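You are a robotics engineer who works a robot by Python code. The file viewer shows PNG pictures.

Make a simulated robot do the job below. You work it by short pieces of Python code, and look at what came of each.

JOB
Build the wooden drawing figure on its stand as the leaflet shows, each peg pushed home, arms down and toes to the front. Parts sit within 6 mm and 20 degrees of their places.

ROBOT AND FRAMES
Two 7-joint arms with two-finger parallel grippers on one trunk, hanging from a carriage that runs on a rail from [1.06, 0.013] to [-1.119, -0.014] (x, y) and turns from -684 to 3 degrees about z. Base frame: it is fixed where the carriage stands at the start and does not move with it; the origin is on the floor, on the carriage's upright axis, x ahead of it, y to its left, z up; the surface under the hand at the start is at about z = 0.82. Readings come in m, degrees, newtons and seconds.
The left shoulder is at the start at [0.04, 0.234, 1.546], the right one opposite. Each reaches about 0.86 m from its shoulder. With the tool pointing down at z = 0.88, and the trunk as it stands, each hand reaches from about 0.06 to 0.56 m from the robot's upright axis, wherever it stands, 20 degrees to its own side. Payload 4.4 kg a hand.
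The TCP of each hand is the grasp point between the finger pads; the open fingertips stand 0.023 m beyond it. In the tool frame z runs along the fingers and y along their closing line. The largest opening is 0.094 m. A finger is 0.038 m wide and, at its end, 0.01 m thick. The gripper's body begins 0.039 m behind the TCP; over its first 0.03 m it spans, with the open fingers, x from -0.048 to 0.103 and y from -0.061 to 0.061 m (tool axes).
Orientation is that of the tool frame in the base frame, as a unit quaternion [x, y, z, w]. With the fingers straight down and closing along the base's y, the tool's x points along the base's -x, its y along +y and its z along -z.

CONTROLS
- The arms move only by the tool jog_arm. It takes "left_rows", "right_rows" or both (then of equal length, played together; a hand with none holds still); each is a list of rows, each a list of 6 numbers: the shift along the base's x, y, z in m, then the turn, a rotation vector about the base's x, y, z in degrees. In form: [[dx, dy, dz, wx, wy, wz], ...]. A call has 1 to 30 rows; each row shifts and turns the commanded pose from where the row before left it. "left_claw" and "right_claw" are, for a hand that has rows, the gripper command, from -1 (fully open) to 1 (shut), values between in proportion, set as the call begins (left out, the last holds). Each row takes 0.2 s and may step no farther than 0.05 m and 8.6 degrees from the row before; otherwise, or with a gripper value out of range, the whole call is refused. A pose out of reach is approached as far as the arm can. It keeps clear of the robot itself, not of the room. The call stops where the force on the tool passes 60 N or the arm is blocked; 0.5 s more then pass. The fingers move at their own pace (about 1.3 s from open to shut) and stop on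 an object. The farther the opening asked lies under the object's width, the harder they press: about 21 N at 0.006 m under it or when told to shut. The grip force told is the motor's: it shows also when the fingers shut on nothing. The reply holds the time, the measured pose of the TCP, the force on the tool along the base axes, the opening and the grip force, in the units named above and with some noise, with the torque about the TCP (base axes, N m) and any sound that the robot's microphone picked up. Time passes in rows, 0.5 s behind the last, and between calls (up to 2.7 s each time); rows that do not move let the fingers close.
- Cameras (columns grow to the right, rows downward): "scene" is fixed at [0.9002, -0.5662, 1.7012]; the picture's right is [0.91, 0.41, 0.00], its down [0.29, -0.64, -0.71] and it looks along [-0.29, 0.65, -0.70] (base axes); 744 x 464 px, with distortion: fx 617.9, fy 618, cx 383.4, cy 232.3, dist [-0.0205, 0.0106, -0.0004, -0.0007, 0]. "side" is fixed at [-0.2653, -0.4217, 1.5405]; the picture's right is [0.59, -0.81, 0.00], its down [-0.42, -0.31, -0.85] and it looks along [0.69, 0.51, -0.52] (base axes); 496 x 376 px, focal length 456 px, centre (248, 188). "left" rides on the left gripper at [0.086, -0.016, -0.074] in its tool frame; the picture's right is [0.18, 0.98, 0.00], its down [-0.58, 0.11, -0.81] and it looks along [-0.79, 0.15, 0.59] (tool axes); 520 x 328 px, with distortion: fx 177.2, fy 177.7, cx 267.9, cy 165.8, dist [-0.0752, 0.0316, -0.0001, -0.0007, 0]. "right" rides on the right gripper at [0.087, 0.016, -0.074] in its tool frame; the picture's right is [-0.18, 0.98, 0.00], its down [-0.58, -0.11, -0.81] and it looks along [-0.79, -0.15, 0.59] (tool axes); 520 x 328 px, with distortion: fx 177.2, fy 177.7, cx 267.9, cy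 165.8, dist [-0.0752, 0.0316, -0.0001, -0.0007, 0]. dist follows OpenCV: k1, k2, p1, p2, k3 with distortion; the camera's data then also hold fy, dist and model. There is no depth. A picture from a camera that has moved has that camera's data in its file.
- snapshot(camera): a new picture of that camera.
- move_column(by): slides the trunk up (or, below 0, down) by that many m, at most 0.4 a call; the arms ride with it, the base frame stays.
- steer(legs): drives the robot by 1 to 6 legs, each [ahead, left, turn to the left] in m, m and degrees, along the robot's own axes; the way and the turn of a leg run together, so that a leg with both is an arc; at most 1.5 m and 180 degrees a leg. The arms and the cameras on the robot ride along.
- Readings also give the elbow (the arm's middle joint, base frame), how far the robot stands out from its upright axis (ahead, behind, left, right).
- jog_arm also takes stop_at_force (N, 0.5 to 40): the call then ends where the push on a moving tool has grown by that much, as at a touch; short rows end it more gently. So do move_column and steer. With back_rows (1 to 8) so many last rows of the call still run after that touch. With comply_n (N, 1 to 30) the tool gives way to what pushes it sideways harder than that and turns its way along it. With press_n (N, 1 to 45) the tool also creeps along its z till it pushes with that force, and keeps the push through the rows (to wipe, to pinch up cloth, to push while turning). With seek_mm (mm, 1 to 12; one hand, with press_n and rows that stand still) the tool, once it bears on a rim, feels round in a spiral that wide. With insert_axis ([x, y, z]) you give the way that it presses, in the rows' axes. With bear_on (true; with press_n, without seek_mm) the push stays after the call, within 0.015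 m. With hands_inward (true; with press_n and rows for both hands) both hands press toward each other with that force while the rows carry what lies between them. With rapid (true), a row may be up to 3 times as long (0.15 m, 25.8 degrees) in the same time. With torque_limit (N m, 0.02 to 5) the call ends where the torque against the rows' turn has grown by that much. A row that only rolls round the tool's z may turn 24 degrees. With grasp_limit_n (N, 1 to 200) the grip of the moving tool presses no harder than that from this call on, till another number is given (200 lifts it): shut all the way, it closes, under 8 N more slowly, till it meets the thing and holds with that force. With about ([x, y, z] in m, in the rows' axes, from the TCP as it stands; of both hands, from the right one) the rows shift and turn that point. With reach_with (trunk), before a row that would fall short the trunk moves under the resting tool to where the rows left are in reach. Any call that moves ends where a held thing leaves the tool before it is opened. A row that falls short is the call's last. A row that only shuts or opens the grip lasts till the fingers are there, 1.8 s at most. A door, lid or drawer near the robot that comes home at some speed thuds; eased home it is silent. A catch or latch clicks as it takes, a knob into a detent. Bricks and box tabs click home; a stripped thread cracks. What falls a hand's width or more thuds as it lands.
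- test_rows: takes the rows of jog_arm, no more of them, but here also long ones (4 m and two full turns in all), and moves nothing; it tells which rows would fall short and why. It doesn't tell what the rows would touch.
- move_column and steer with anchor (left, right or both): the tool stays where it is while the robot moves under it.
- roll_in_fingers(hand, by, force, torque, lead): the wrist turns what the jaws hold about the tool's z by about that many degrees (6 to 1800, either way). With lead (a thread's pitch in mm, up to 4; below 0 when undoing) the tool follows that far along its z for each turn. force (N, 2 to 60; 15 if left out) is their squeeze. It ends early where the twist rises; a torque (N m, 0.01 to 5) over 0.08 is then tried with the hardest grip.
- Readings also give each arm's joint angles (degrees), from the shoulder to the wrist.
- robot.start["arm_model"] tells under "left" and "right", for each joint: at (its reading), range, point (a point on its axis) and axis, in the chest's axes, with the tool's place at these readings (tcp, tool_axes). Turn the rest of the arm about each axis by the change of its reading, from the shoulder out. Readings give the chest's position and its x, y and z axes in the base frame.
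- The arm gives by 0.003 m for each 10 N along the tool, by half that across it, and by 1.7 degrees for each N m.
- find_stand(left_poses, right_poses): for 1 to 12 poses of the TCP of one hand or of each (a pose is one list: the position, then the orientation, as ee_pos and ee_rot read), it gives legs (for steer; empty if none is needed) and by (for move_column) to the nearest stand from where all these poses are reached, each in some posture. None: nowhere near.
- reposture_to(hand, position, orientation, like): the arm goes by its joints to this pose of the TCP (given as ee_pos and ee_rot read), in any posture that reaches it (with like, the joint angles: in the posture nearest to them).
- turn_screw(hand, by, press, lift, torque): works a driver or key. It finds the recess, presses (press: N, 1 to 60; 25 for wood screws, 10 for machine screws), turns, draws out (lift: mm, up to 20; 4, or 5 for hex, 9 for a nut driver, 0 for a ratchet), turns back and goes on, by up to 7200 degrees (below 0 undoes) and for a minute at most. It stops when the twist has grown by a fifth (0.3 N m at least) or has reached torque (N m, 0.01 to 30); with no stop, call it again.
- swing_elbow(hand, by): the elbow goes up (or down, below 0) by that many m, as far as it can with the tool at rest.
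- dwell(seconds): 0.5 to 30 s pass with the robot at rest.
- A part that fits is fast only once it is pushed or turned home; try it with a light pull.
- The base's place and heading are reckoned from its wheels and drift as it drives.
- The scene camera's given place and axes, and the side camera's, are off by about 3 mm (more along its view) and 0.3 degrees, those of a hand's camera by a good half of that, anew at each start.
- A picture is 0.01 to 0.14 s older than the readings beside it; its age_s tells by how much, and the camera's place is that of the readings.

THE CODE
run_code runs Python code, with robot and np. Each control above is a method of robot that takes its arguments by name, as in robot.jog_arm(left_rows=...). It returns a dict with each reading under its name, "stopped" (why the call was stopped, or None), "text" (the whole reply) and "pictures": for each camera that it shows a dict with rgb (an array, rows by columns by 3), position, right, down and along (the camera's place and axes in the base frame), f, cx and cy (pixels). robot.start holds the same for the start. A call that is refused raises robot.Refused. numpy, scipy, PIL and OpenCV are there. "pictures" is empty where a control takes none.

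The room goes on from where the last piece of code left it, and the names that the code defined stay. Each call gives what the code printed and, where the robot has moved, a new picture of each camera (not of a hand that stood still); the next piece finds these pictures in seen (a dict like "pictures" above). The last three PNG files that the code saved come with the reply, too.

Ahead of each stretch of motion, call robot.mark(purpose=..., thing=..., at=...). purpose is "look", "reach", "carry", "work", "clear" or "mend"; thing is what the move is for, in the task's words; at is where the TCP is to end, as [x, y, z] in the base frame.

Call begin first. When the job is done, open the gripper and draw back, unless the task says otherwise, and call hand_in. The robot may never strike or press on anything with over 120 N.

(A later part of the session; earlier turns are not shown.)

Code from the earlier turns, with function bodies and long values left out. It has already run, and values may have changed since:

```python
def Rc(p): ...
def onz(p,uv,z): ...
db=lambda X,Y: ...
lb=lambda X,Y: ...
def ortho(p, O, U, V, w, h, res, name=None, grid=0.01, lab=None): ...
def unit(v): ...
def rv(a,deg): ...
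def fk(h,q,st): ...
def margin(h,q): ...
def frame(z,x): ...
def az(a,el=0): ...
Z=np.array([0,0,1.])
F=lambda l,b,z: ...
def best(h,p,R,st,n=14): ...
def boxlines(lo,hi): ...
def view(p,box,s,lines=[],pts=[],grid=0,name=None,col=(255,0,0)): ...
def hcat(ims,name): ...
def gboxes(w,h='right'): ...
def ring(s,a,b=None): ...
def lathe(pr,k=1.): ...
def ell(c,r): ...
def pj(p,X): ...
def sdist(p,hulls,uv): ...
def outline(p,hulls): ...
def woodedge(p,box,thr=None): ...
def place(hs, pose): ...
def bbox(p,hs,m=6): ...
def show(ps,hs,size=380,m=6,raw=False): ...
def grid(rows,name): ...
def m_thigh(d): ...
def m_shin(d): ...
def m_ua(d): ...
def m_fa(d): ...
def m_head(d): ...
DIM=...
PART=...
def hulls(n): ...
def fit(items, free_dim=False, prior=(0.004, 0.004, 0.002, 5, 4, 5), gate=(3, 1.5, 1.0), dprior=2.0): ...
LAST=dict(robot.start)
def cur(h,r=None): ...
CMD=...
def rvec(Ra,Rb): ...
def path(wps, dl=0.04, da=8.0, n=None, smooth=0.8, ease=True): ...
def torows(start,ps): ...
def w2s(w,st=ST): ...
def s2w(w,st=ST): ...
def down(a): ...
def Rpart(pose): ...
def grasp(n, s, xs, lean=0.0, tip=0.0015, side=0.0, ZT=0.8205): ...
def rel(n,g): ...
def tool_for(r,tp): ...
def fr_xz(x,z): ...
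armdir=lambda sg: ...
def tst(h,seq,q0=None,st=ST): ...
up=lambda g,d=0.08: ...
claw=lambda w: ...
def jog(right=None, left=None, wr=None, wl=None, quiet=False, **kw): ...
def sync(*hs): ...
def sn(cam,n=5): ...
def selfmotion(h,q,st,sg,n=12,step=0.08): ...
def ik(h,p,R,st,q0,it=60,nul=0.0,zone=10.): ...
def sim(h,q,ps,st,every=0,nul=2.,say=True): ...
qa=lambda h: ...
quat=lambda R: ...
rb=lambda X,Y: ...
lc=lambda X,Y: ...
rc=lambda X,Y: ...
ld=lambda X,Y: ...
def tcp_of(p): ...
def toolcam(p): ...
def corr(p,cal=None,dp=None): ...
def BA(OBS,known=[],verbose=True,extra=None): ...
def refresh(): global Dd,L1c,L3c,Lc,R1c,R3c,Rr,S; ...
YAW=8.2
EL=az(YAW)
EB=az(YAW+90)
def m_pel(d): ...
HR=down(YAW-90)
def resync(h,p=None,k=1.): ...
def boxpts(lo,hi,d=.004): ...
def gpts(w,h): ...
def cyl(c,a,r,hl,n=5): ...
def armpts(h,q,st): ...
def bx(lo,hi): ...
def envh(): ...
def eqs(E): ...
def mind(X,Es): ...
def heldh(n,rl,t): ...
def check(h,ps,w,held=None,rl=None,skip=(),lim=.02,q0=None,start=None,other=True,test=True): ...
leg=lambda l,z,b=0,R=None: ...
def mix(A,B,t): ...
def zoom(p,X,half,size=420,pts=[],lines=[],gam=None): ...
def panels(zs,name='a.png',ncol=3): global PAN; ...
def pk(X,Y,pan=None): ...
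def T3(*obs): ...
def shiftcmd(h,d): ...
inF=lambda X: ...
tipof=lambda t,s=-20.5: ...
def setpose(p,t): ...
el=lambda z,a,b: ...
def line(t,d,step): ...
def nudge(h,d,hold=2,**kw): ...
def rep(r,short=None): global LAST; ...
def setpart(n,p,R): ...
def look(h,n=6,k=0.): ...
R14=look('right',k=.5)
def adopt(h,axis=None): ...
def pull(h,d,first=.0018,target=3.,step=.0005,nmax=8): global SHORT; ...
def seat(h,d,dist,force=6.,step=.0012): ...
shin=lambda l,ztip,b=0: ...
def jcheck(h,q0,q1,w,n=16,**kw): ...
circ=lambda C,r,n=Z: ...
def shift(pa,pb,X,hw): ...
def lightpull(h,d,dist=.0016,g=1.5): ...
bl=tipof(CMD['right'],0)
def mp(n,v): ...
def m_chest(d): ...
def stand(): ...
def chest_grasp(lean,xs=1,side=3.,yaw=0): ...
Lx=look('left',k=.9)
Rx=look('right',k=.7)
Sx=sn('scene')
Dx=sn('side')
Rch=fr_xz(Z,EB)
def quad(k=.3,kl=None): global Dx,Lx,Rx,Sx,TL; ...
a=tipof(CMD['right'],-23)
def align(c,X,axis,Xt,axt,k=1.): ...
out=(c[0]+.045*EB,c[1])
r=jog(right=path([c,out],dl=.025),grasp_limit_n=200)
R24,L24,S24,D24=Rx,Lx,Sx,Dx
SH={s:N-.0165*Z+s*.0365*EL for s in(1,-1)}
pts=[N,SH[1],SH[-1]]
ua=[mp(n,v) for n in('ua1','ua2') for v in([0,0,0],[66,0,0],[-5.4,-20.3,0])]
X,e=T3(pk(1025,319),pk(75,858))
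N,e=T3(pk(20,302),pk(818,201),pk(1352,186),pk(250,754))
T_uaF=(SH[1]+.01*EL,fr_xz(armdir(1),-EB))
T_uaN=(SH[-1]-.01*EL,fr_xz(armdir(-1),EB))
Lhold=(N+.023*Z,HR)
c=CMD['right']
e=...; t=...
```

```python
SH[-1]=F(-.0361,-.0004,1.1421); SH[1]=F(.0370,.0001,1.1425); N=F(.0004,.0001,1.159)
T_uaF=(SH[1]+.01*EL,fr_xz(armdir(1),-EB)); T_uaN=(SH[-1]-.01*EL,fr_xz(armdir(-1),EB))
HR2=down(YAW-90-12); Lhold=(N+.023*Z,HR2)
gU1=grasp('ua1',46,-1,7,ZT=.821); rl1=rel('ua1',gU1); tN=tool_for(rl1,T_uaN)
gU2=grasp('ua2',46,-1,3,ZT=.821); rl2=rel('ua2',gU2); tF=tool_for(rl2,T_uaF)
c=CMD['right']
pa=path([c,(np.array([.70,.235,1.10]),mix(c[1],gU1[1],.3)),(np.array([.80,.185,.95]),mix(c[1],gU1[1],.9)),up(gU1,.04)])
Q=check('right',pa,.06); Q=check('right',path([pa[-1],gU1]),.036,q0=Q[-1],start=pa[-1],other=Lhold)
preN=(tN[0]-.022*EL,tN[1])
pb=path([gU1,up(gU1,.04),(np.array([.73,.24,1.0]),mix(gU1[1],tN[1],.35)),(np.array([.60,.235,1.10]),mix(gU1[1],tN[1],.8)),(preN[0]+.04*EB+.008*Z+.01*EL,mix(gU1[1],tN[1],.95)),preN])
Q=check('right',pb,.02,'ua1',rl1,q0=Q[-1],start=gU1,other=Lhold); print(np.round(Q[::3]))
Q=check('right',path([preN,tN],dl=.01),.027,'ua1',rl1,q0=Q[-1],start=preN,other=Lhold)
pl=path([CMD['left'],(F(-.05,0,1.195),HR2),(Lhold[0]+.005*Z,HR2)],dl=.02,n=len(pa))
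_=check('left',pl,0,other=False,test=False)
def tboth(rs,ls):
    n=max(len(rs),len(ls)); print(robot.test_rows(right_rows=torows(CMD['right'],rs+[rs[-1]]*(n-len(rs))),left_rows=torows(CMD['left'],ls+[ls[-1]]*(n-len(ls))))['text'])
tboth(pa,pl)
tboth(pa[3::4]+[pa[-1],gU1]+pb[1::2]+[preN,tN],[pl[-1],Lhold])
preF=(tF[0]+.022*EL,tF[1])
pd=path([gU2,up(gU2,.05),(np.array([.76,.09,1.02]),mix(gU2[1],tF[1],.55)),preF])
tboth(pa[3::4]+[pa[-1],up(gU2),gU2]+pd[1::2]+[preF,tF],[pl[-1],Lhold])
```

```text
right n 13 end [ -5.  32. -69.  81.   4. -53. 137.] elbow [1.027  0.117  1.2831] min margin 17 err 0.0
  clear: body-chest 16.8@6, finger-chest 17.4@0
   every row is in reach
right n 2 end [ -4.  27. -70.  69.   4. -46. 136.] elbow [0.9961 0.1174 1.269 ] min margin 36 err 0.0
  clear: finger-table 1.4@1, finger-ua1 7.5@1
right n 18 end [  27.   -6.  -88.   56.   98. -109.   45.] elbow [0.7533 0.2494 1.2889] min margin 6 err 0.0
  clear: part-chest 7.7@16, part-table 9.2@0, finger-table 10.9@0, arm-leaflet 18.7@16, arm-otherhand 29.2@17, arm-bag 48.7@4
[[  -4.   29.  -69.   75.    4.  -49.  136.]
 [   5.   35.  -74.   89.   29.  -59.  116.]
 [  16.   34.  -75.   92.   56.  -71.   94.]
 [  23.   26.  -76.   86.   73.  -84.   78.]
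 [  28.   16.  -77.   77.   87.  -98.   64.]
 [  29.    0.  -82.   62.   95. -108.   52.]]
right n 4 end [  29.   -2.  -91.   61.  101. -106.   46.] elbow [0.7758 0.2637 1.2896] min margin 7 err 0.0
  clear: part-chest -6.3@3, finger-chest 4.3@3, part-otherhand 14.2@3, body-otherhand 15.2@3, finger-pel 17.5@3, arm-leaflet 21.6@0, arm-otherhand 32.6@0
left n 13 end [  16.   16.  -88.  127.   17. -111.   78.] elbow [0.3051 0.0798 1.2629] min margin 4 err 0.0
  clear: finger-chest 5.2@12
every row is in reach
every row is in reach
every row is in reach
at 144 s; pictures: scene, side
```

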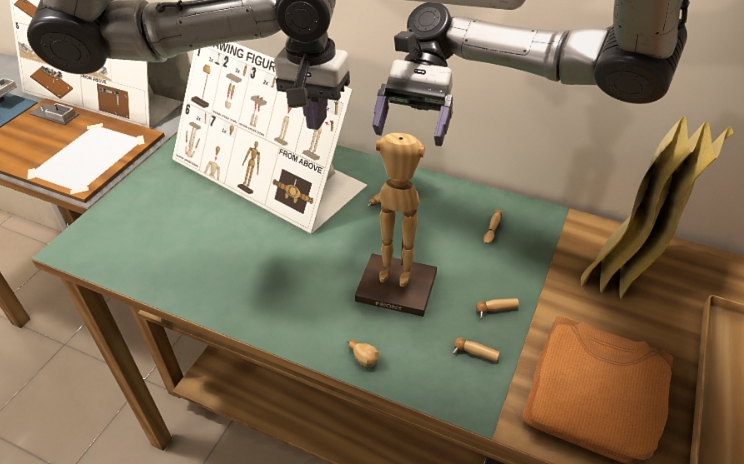

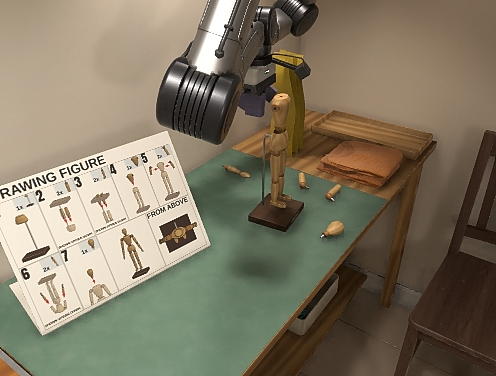

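```python
gU1=grasp('ua1',46,-1,9,ZT=.821)
pa=path([c,(np.array([.71,.245,1.10]),mix(c[1],gU1[1],.3)),(np.array([.805,.19,.95]),mix(c[1],gU1[1],.85)),up(gU1,.04)])
Q=check('right',pa,.06); pl=path([CMD['left'],(F(-.05,0,1.195),HR2),(Lhold[0]+.005*Z,HR2)],dl=.02,n=len(pa)); tboth(pa,pl)
robot.mark(purpose='reach',thing='first upper arm',at=gU1[0].tolist())
r=jog(right=pa,left=pl,wr=.037)
Lx=look('left',k=.6)
robot.mark(purpose='work',thing='figure (held down by the chest)',at=Lhold[0].tolist())
r=jog(left=[(Lhold[0]+.002*Z,HR2)]*5,press_n=16,bear_on=True)
quad(.3,0); R25=Rx
print('chest shift',shift(S24,Sx,SH[1],(6,6)),shift(D24,Dx,SH[-1],(5,5)))
grid([show([corr(Rx)],hulls('ua1'),500,15,True)+[zoom(Lx,N-.015*Z,70,size=500,pts=[SH[1],SH[-1]],lines=outline(corr(Lx),hulls('chest')[2:3]))[0]]],'b.png')
```

```text
right n 12 end [ -5.  31. -69.  81.   2. -55. 138.] elbow [1.0238 0.1139 1.2814] min margin 17 err 0.0
  clear: finger-chest 17.7@0
   every row is in reach
every row is in reach
l pos [0.6175, 0.1316, 1.187] F [0.1, -0.5, 0.6] T [0.02, -0.01, 0.01] w 0.0 16.7 q [10, 16, -84, 127, 13, -112, 72] elb [0.314, 0.049, 1.255]
r pos [0.8139, 0.166, 0.8876] F [-0.6, 0.2, 0.5] T [0.03, -0.03, 0.01] w 0.0375 0.1 q [-6, 31, -68, 81, 1, -55, 137] elb [1.023, 0.108, 1.28]
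   time_s: 147.0; chest position: [0.6359, 0.0081, 1.6176]; stops so far: 1
right meas-cmd mm [ 0.2834 -2.8016  0.2413] deg [-0.0601 -0.1284 -0.106 ]
left meas-cmd mm [ 1.2541 -0.2603  0.    ] deg [-0.0054 -0.162  -0.0102]
left offset mm [ 1.4 -0.2  0.4] deg [ 0.03 -0.13 -0.05]
l pos [0.6172, 0.1308, 1.1826] F [-1.24, -1.98, 18.7] T [-0.04, 0.15, -0.02] w 0.0 16.9 q [10, 16, -84, 126, 13, -111, 72] elb [0.313, 0.046, 1.254]
r pos [0.8131, 0.1673, 0.8868] F [0.01, 0.13, 0.09] T [-0.03, 0.03, -0.01] w 0.0375 0.0 q [-6, 30, -68, 80, 1, -55, 137] elb [1.023, 0.11, 1.281]
   time_s: 148.1; left_still pressing with: 16; chest position: [0.6357, 0.0082, 1.6175]; stops so far: 1
left meas-cmd mm [ 0.9541 -1.0603 -1.4   ] deg [-0.0837 -0.0783 -0.0102]
right offset mm [ 0.3 -1.5  0.1] deg [-0.01 -0.16 -0.16]
left offset mm [ 0.2 -0.9 -0.7] deg [-0.06 -0.11 -0.03]
chest shift (0.6614, 0.3, -3.0) (0.6526, 0.3, -0.4)
at 148 s; pictures: scene, right, left, side, b.png
```

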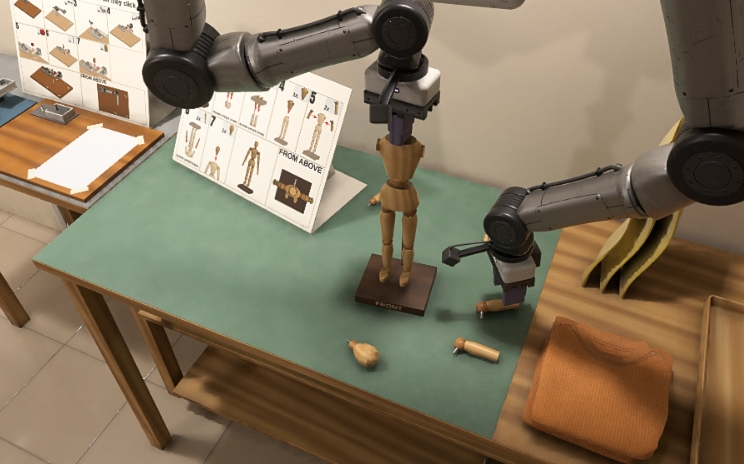

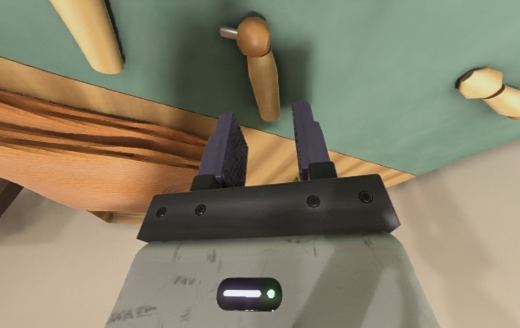

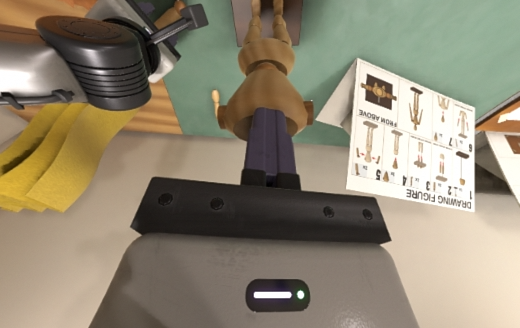

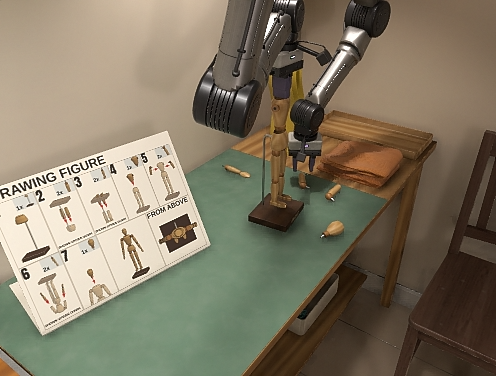

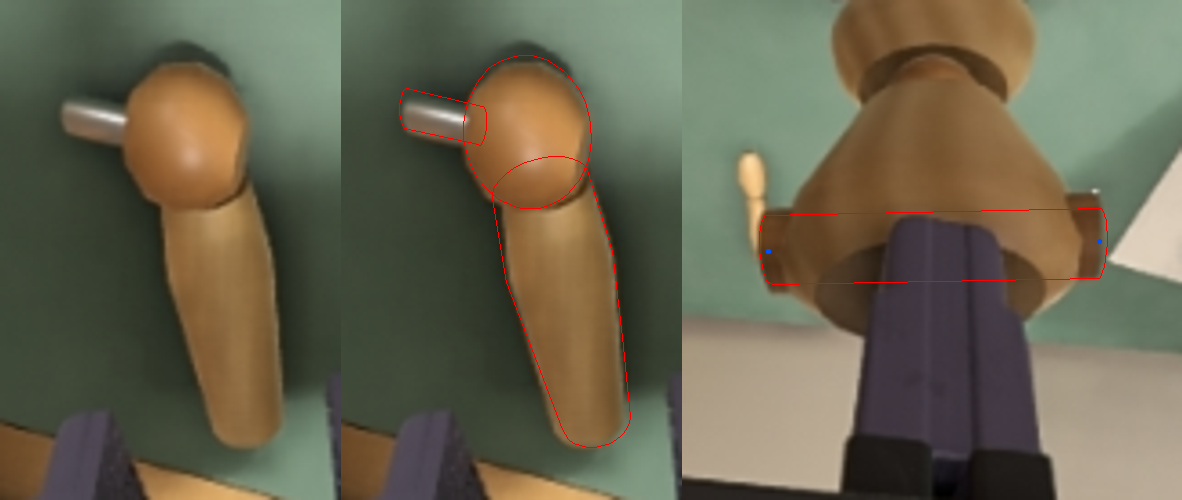

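```python
robot.mark(purpose='reach',thing='first upper arm',at=gU1[0].tolist())
r=jog(right=path([CMD['right'],gU1],dl=.022)); r=jog(right=[gU1],wr=0)
Rx=look('right',k=.3); R26=Rx
RL=rel('ua1',gU1); tN=tool_for(RL,T_uaN); preN=(tN[0]-.019*EL,tN[1])
pb=path([CMD['right'],up(gU1,.04),(np.array([.73,.24,1.0]),mix(gU1[1],tN[1],.35)),(np.array([.61,.225,1.105]),mix(gU1[1],tN[1],.8)),(preN[0]+.038*EB+.012*Z+.004*EL,mix(gU1[1],tN[1],.93)),preN],dl=.035)
Q=check('right',pb,.02,'ua1',RL)
grid([show([corr(Rx)],hulls('ua1'),500,15,True)],'b.png')
```

```text
l pos [0.6173, 0.1309, 1.1826] F [-1.1, -0.5, 17.1] T [-0.03, 0.15, -0.01] w 0.0 16.6 q [10, 16, -84, 126, 13, -111, 72] elb [0.314, 0.048, 1.254]
r pos [0.8157, 0.1668, 0.8457] F [0.1, 0.4, -0.8] T [-0.01, 0.01, 0.01] w 0.0375 0.0 q [-4, 26, -69, 68, 1, -47, 138] elb [0.992, 0.111, 1.268]
   time_s: 149.2; left_still pressing with: 16; chest position: [0.6357, 0.0082, 1.6171]; stops so far: 1
right meas-cmd mm [ 2.0834 -2.0016 -1.6587] deg [-0.0541 -0.1265 -0.2151]
l pos [0.6173, 0.1309, 1.1826] F [-1.65, -1.2, 17.75] T [-0.12, 0.17, 0.02] w 0.0 16.6 q [10, 16, -84, 126, 13, -111, 72] elb [0.314, 0.048, 1.254]
r pos [0.8156, 0.1669, 0.8457] F [0.03, -0.15, -0.06] T [0.03, 0.01, 0.0] w 0.0189 20.9 q [-4, 26, -69, 68, 1, -47, 138] elb [0.992, 0.111, 1.268]
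   time_s: 149.9; left_still pressing with: 16; chest position: [0.6357, 0.0082, 1.6171]; stops so far: 1
right meas-cmd mm [ 1.9834 -1.9016 -1.6587] deg [-0.0541 -0.1265 -0.2151]
right offset mm [ 2.3 -0.8 -0.8] deg [-0.1  -0.17 -0.12]
right n 18 end [  26.   -4.  -86.   59.   95. -108.   47.] elbow [0.7628 0.2485 1.2856] min margin 7 err 0.0
  clear: part-chest 7.8@16, part-table 8.2@0, finger-table 9.8@0, part-otherhand 13.0@15, body-otherhand 17.6@17, arm-leaflet 25.1@17, arm-otherhand 32.1@17
   every row is in reach
at 150 s; pictures: scene, right, side, b.png
```

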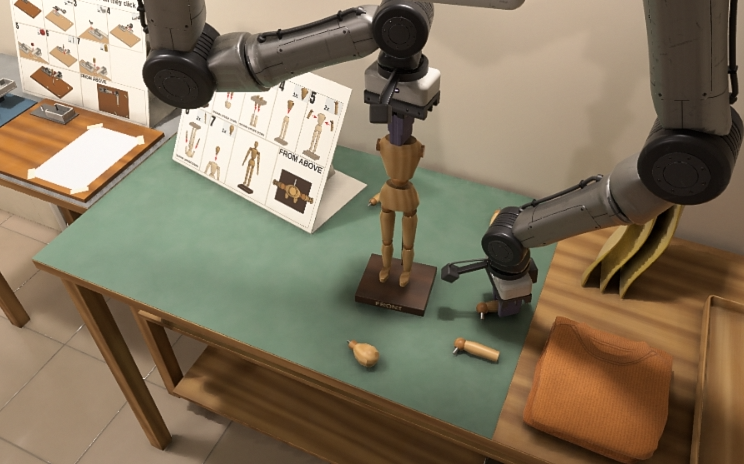

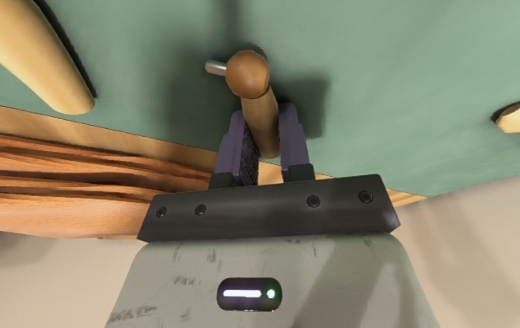

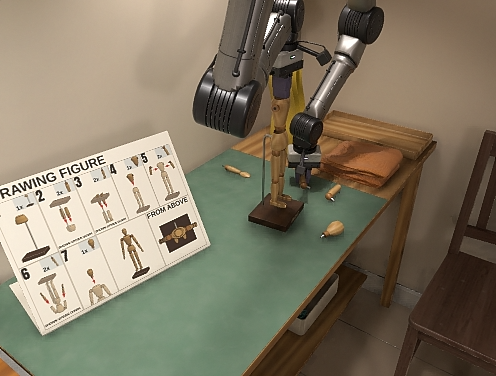

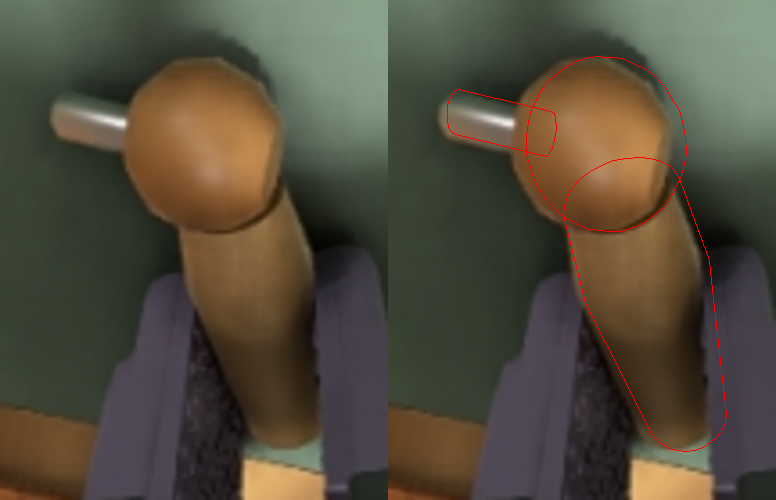

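```python
RL=(RL[0]+[.001,0,-.0005],RL[1]); tN=tool_for(RL,T_uaN); preN=(tN[0]-.021*EL,tN[1])
pb=path([CMD['right'],up(gU1,.04),(np.array([.73,.24,1.0]),mix(gU1[1],tN[1],.35)),(np.array([.61,.23,1.10]),mix(gU1[1],tN[1],.8)),(preN[0]+.042*EB+.008*Z,mix(gU1[1],tN[1],.94)),preN],dl=.035)
Q=check('right',pb,.02,'ua1',RL)
robot.mark(purpose='carry',thing='first upper arm',at=preN[0].tolist())
r=jog(right=pb)
quad()
def uaview(sg):
    global a,bl,eb
    c=CMD['right']; P_=lambda v:c[0]+c[1]@(RL[0]+RL[1]@np.array(v)*1e-3)
    a,bl,eb=P_([-5.3,-19.8,0]),P_([0,0,0]),P_([67,0,0]); n=EL
    ls=[circ(SH[sg],.0088,n),circ(eb,.0086,c[1]@RL[1][:,0])]
    panels([zoom(Rx,a,45,size=540,pts=[a,bl,SH[sg]],lines=ls[:1]),zoom(Lx,a,36,size=540,pts=[a,bl,SH[sg]],lines=ls[:1]),zoom(Sx,a,18,size=540,pts=[a,bl,SH[sg]],lines=ls[:1]),zoom(Dx,a,18,size=540,pts=[a,bl,SH[sg]],lines=ls[:1]),zoom(Lx,eb,30,size=540,pts=[eb],lines=ls[1:]),zoom(Sx,eb,18,size=540,pts=[eb],lines=ls[1:])])
uaview(-1)
```

```text
right n 19 end [  27.   -5.  -86.   58.   95. -108.   46.] elbow [0.7598 0.2483 1.2863] min margin 7 err 0.0
  clear: part-table 8.2@0, finger-table 9.4@0, part-chest 10.0@18, body-otherhand 16.9@18, part-otherhand 19.3@15, arm-leaflet 22.9@17, arm-otherhand 31.7@18
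   every row is in reach
l pos [0.6174, 0.131, 1.1826] F [-1.6, -2.2, 17.3] T [-0.04, 0.17, 0.01] w 0.0 16.4 q [10, 16, -84, 126, 13, -111, 72] elb [0.314, 0.048, 1.254]
r pos [0.5299, 0.1371, 1.0997] F [-0.2, 0.8, -0.1] T [0.01, 0.01, 0.0] w 0.0189 20.7 q [30, -4, -92, 58, 101, -104, 46] elb [0.757, 0.264, 1.295]
   time_s: 154.2; left_still pressing with: 16; chest position: [0.6357, 0.0082, 1.6172]; stops so far: 1
right meas-cmd mm [-1.3137  2.0377 -0.7827] deg [ 0.085  -0.058  -0.2433]
right offset mm [-1.1  1.4 -0.7] deg [ 0.1   0.05 -0.29]
at 154 s; pictures: scene, right, side, a.png
```

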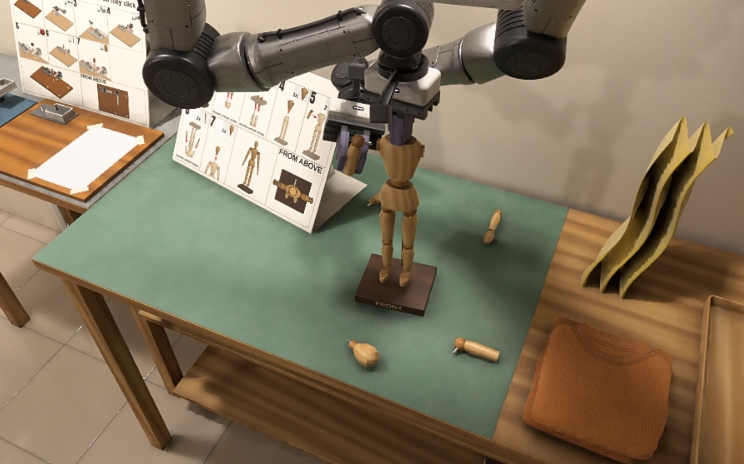

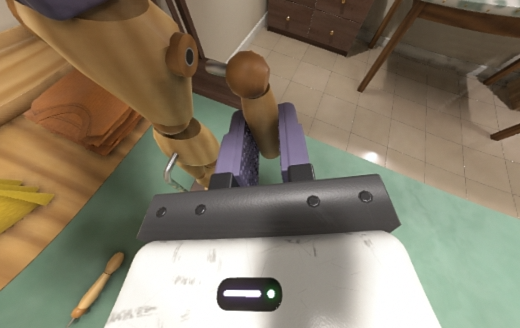

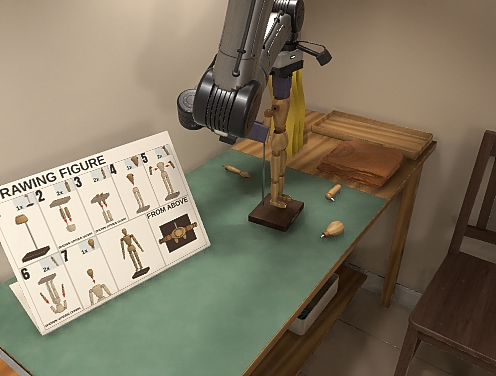

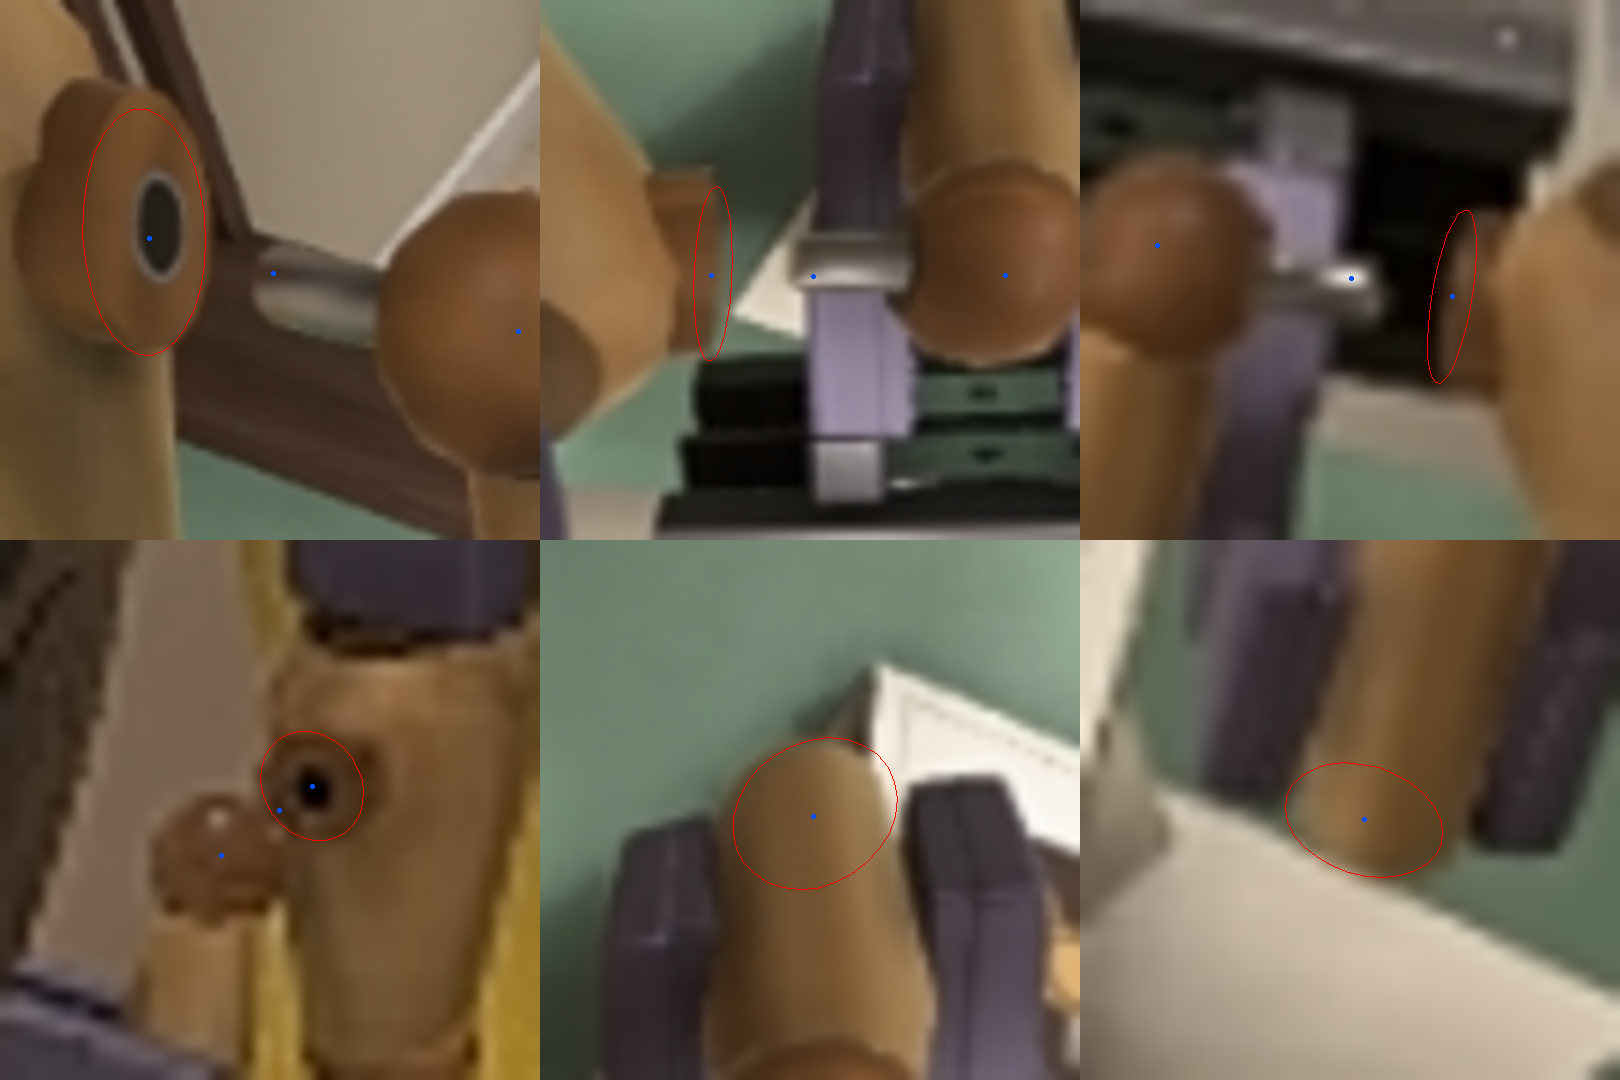

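```python
H,e=T3(pk(159,226),pk(710,262),pk(1457,301)); print('hole',inF(H),e)
X,e=T3(pk(270,286),pk(797,261),pk(1372,292)); print('tip',inF(X),e)
B,e=T3(pk(509,333),pk(988,262),pk(1173,255)); print('ball',inF(B),e,np.linalg.norm(B-X))
print('two hand cams',inF(T3(pk(159,226),pk(710,262))[0])-inF(T3(pk(270,286),pk(797,261))[0]))
print('elbow',inF(onz(corr(Lx),pk(803,815)[1],B[2]-.0647)),inF(onz(corr(Sx),pk(1378,823)[1],B[2]-.0647)))
t=align(CMD['right'],X,X-B,H-.0025*EL,EL,.7); print((t[0]-CMD['right'][0])*1000)
```

```text
hole [ -35.6498   -1.9259 1142.2487] [np.float64(0.5), np.float64(0.2), np.float64(0.6)]
tip [ -45.329    -0.3769 1140.2576] [np.float64(0.6), np.float64(0.3), np.float64(0.8)]
ball [ -65.8599   -0.608  1140.8861] [np.float64(0.5), np.float64(0.4), np.float64(0.5)] 0.02054176599855948
two hand cams [ 9.8059 -1.5056  2.0355]
elbow [ -83.874     0.382  1076.1861] [ -83.5296    1.1035 1076.1861]
turn [ 0.175  -1.2145 -0.4512]
[ 8.2685 -0.0732  1.1829]
at 154 s; pictures: none, as the robot has not moved
```

```python
c=CMD['right']; RL=(c[1].T@(B-c[0]),RL[1]); SH[-1]=H
t=align(c,X,X-B,H-.0025*EL,EL,.3)
r=jog(right=path([c,t],dl=.005))
quad(0); uaview(-1)
```

```text
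turn [ 0.075  -0.5205 -0.1934]
l pos [0.6174, 0.131, 1.1826] F [-2.1, -1.4, 17.1] T [-0.05, 0.17, 0.0] w 0.0 16.8 q [10, 16, -84, 126, 13, -111, 72] elb [0.314, 0.048, 1.254]
r pos [0.5388, 0.1355, 1.1029] F [0.5, 0.1, -0.1] T [0.06, 0.02, 0.0] w 0.0189 21.2 q [30, -3, -92, 60, 102, -104, 47] elb [0.765, 0.264, 1.295]
   time_s: 155.1; left_still pressing with: 16; chest position: [0.6357, 0.0082, 1.6172]; stops so far: 1
right meas-cmd mm [0.1761 0.3415 0.9967] deg [-0.1457 -0.0428  0.0305]
right offset mm [-0.1  0.9  0.9] deg [-0.15  0.02  0.07]
at 155 s; pictures: scene, right, side, a.png
```

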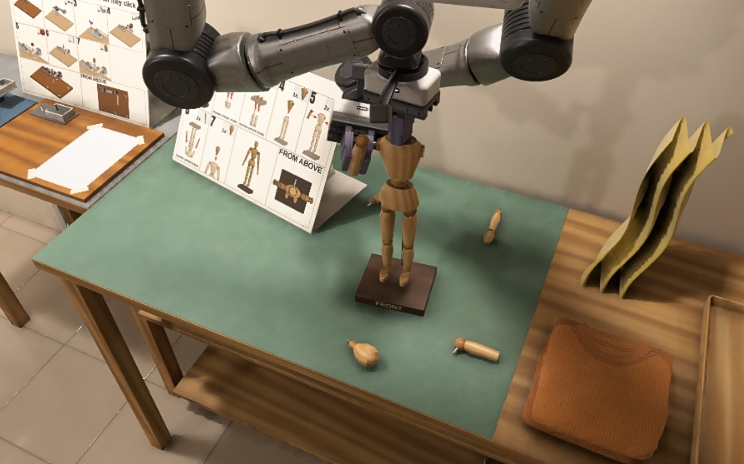

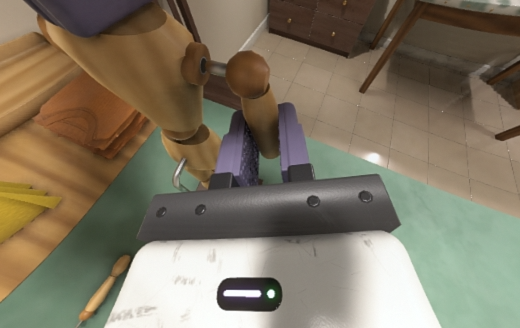

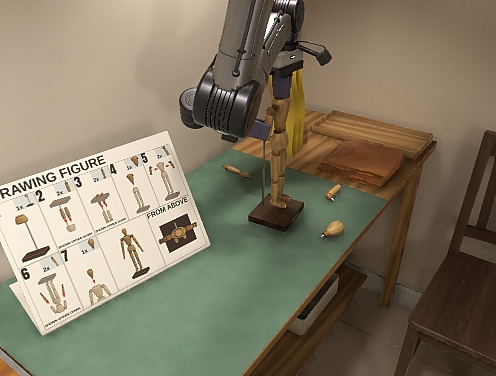

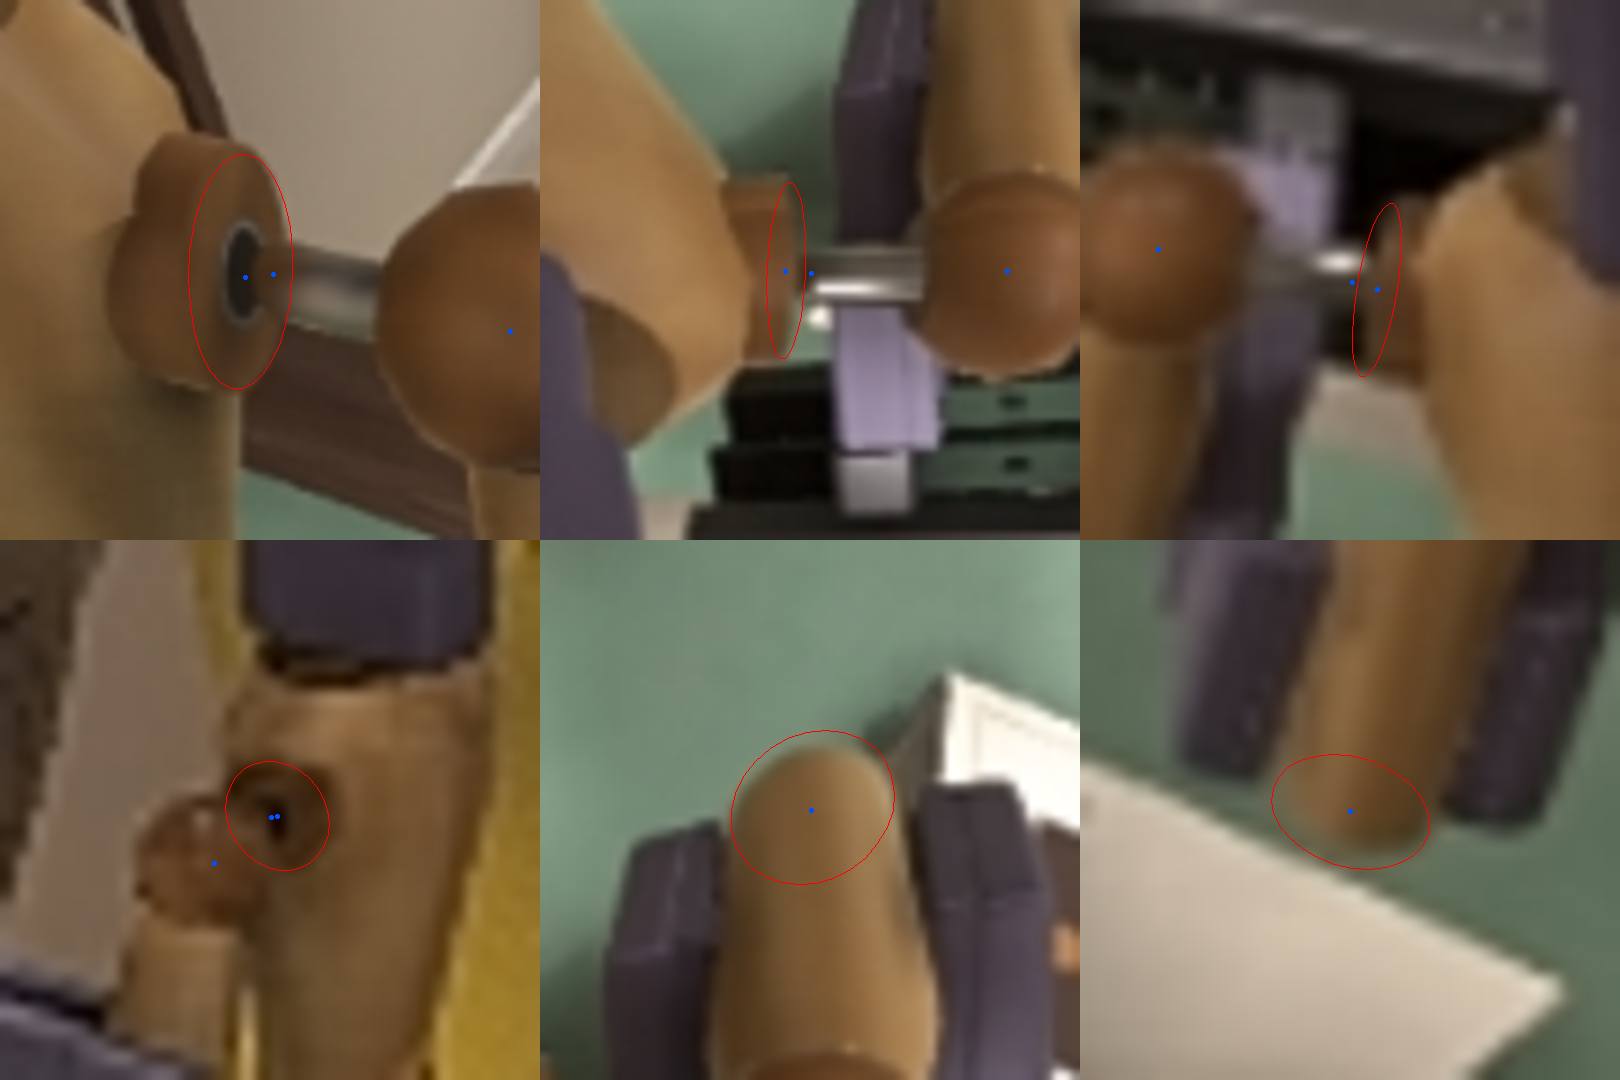

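```python
robot.mark(purpose='work',thing='first upper arm, peg into the shoulder',at=(CMD['right'][0]+.0125*EL).tolist())
r=seat('right',EL-.05*EB-.03*Z,.017,force=5.5,step=.001)
quad(0)
panels([zoom(Rx,SH[-1]-.02*Z,70,size=540),zoom(Lx,SH[-1]-.02*Z,60,size=540),zoom(Sx,SH[-1]-.02*Z,30,size=540)])
```

```text
l pos [0.6174, 0.131, 1.1826] F [0.6, -0.5, 13.1] T [-0.06, 0.1, 0.02] w 0.0 17.0 q [10, 16, -84, 126, 13, -111, 72] elb [0.314, 0.048, 1.254]
r pos [0.5524, 0.1374, 1.1025] F [-4.5, -0.8, -1.6] T [0.02, 0.0, 0.05] w 0.0185 21.3 q [30, -1, -92, 63, 101, -104, 47] elb [0.776, 0.268, 1.292]
   time_s: 159.2; left_still pressing with: 16; chest position: [0.6356, 0.0082, 1.6171]; heard: snap; stops so far: 1
right meas-cmd mm [-3.1425  0.6608  1.1058] deg [-0.1788 -0.2237 -0.0432]
right offset mm [-3.2  0.9  1.3] deg [-0.15 -0.12  0.06]
at 159 s; pictures: scene, right, side, a.png
```

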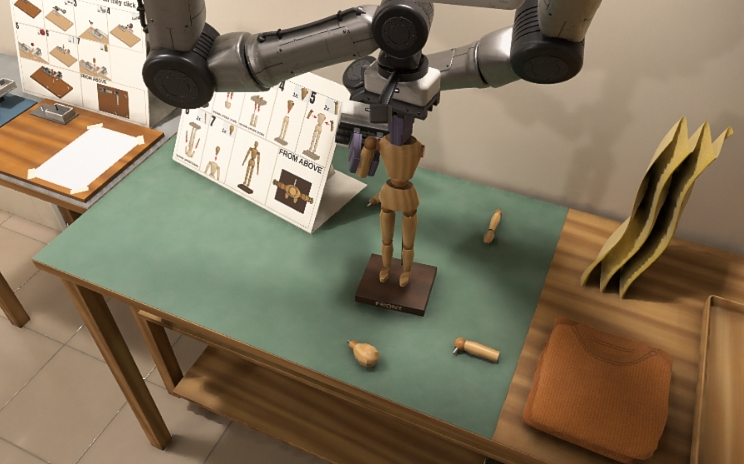

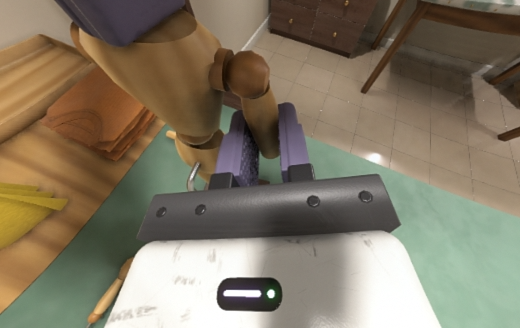

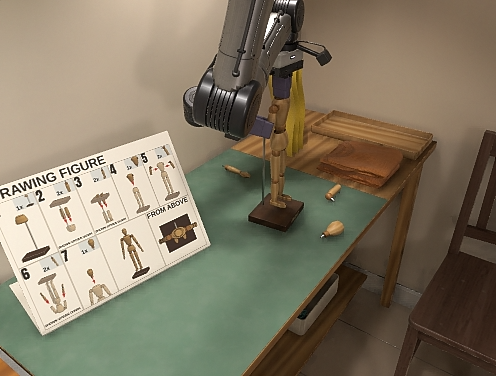

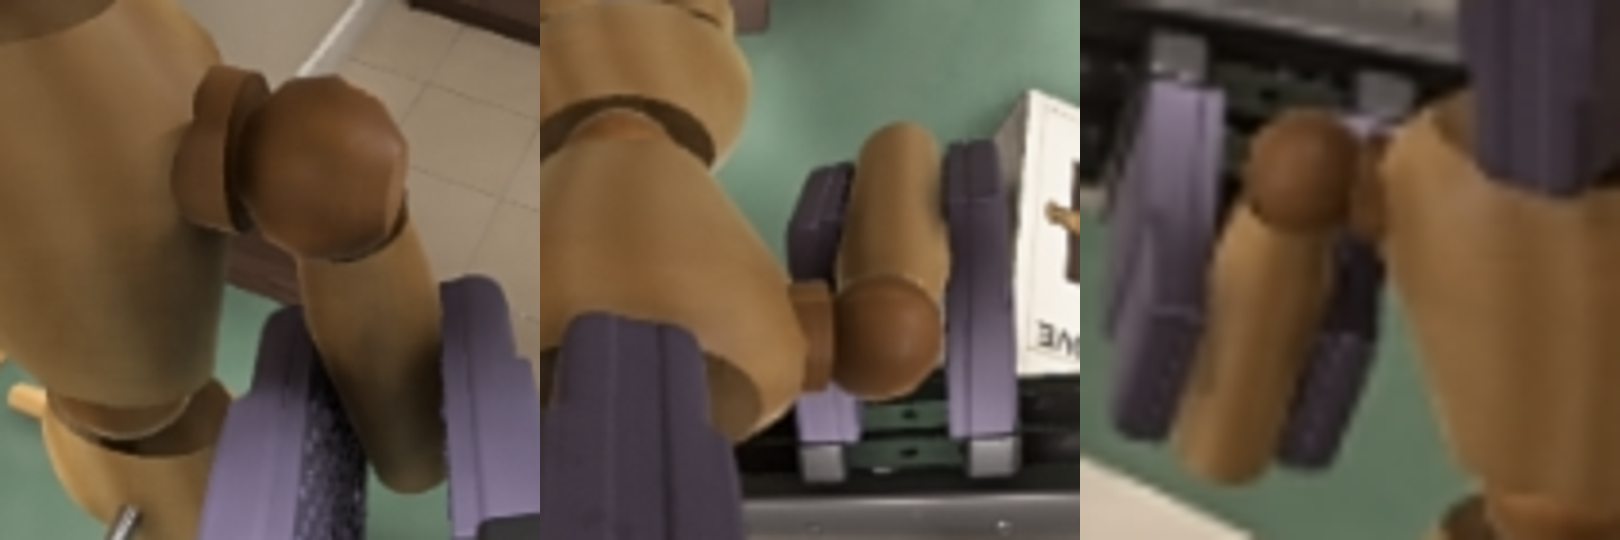

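```python
robot.mark(purpose='work',thing='first upper arm, light pull',at=(CMD['right'][0]-.004*EL).tolist())
ok=pull('right',-EL,first=.0033,target=.8,step=.0007,nmax=4)
quad(0)
setpart('ua1',SH[-1]-.0098*EL,T_uaN[1])
c=CMD['right']; cm=tcp_of(Rx); bk=-c[1][:,2]
_=check('right',path([cm,(cm[0]+.03*bk,cm[1])],dl=.005),.025,start=cm)
```

```text
r [0.5521, 0.1373, 1.1026] F [2.56, -1.29, 1.22] T [0.03, 0.06, 0.08] 0.0185 None None
right meas-cmd mm [-0.1763  1.0315  1.2058] deg [-0.1931 -0.0223  0.1976]
HOLDS 2.34983582664383 after 0.0033
right offset mm [-0.2  1.3  1.3] deg [-0.18  0.02  0.28]
right n 8 end [  33.   -3.  -92.   59.  104. -106.   45.] elbow [0.7653 0.2829 1.3031] min margin 9 err 0.0
  clear: finger-ua1 1.1@0, finger-chest 5.3@0, body-otherhand 12.5@0, finger-pel 19.8@0, arm-leaflet 22.3@7, arm-otherhand 48.6@0
at 160 s; pictures: scene, side
```

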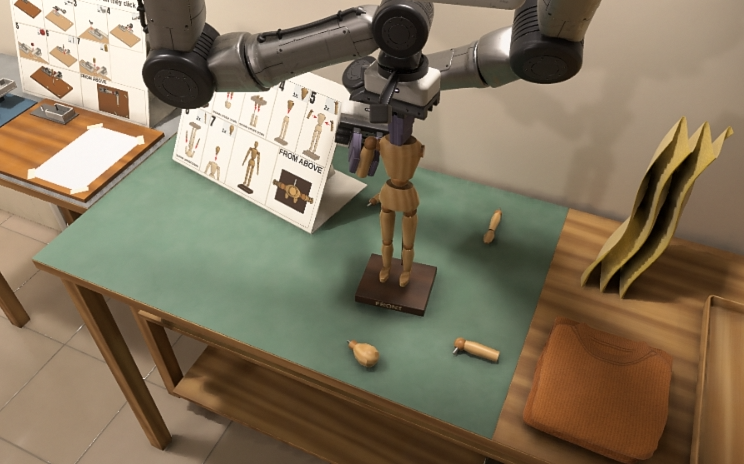

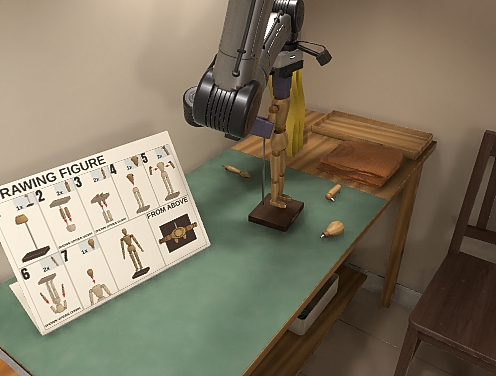

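```python
out=(c[0]+.03*bk,c[1])
robot.mark(purpose='clear',thing='first upper arm',at=out[0].tolist())
r=jog(right=[c],wr=.0275); assert LAST['right_grip_width']>.025 and 'pop' not in r['text']
r=jog(right=path([c,out],dl=.01)); assert 'pop' not in r['text']
quad(.4); R27,L27,S27,D27=Rx,Lx,Sx,Dx
c=CMD['right']
pc=path([c,(np.array([.575,.215,1.11]),mix(c[1],gU1[1],.1)),(np.array([.72,.24,1.05]),mix(c[1],gU1[1],.5)),(np.array([.82,.12,.95]),mix(gU1[1],gU2[1],.3)),up(gU2,.04)])
Q=check('right',pc,.037); print(np.round(Q[::3]))
Q=check('right',path([pc[-1],gU2]),.037,q0=Q[-1],start=pc[-1])
rl2=rel('ua2',gU2); tF=tool_for(rl2,T_uaF); preF=(tF[0]+.021*EL,tF[1])
pd=path([gU2,up(gU2,.05),(np.array([.77,.09,1.02]),mix(gU2[1],tF[1],.6)),preF])
Q=check('right',pd,.02,'ua2',rl2,q0=Q[-1],start=gU2); print(np.round(Q[::2]))
eb=mp('ua1',[67,0,0]); ls=[circ(eb,.0084,armdir(-1))]
panels([zoom(p,eb+.02*Z,hw,size=400,pts=[eb],lines=ls) for p,hw in((Rx,50),(Lx,40),(Sx,25),(Dx,20))],ncol=4)
```

```text
l pos [0.6174, 0.1311, 1.1826] F [-0.29, -0.4, 17.12] T [-0.05, 0.14, -0.01] w 0.0 16.3 q [10, 16, -84, 126, 13, -111, 72] elb [0.312, 0.049, 1.253]
r pos [0.5515, 0.1375, 1.1024] F [1.83, -0.67, 1.07] T [0.0, -0.02, 0.0] w 0.0277 0.0 q [30, -1, -92, 63, 101, -104, 47] elb [0.78, 0.266, 1.292]
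   time_s: 160.8; left_still pressing with: 16; chest position: [0.6358, 0.0082, 1.6172]; stops so far: 1
right meas-cmd mm [-0.7763  1.2315  1.0058] deg [-0.1931 -0.0223  0.1976]
l pos [0.6174, 0.1311, 1.1826] F [0.7, -0.7, 16.6] T [-0.05, 0.1, 0.01] w 0.0 16.6 q [10, 16, -84, 126, 13, -111, 72] elb [0.312, 0.049, 1.253]
r pos [0.5397, 0.1634, 1.1077] F [0.0, 1.0, -0.1] T [-0.02, 0.01, 0.02] w 0.0277 0.1 q [34, -3, -95, 59, 106, -104, 45] elb [0.761, 0.286, 1.306]
   time_s: 162.4; left_still pressing with: 16; chest position: [0.6358, 0.0082, 1.6172]; stops so far: 1
right meas-cmd mm [-1.4483  0.1014 -0.4428] deg [-0.1528  0.0578  0.151 ]
right offset mm [-1.9  1.1  0.1] deg [-0.17  0.01  0.24]
right n 20 end [-21.  28. -60.  81.  -8. -49. 169.] elbow [1.0275 0.0249 1.2909] min margin 1 err 0.0
  clear: finger-ua1 18.5@0, body-chest 19.1@10, finger-rod 19.7@1, arm-leaflet 34.3@0
   every row is in reach
[[  35.    0.  -94.   62.  106. -103.   48.]
 [  37.   16.  -93.   79.   98.  -89.   63.]
 [  36.   30.  -94.   91.   85.  -75.   79.]
 [  30.   38.  -96.  100.   63.  -62.  104.]
 [  19.   41.  -95.  103.   34.  -58.  134.]
 [   5.   40.  -90.   99.    6.  -62.  161.]
 [ -16.   31.  -67.   84.   -6.  -52.  171.]]
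right n 2 end [-21.  22. -55.  69.  -9. -41. 164.] elbow [0.9922 0.0146 1.277 ] min margin 6 err 0.0
  clear: finger-table 1.5@1, finger-ua2 8.0@1
right n 15 end [-55.  -7. -11.  96. -14.  40. 162.] elbow [ 0.8669 -0.1916  1.3778] min margin 6 err 0.0
  clear: part-table 9.9@0, part-chest 10.1@14, finger-table 11.0@0
[[-23.  24. -54.  75.  -9. -45. 163.]
 [-31.  27. -47.  89. -14. -43. 165.]
 [-42.  23. -34.  94. -21. -29. 166.]
 [-50.  16. -22.  97. -24. -13. 164.]
 [-55.   9. -15.  98. -23.   4. 163.]
 [-56.   3. -12.  98. -20.  18. 162.]
 [-56.  -3. -11.  97. -17.  31. 162.]
 [-55.  -7. -11.  96. -14.  40. 162.]]
at 162 s; pictures: scene, right, side, a.png
```

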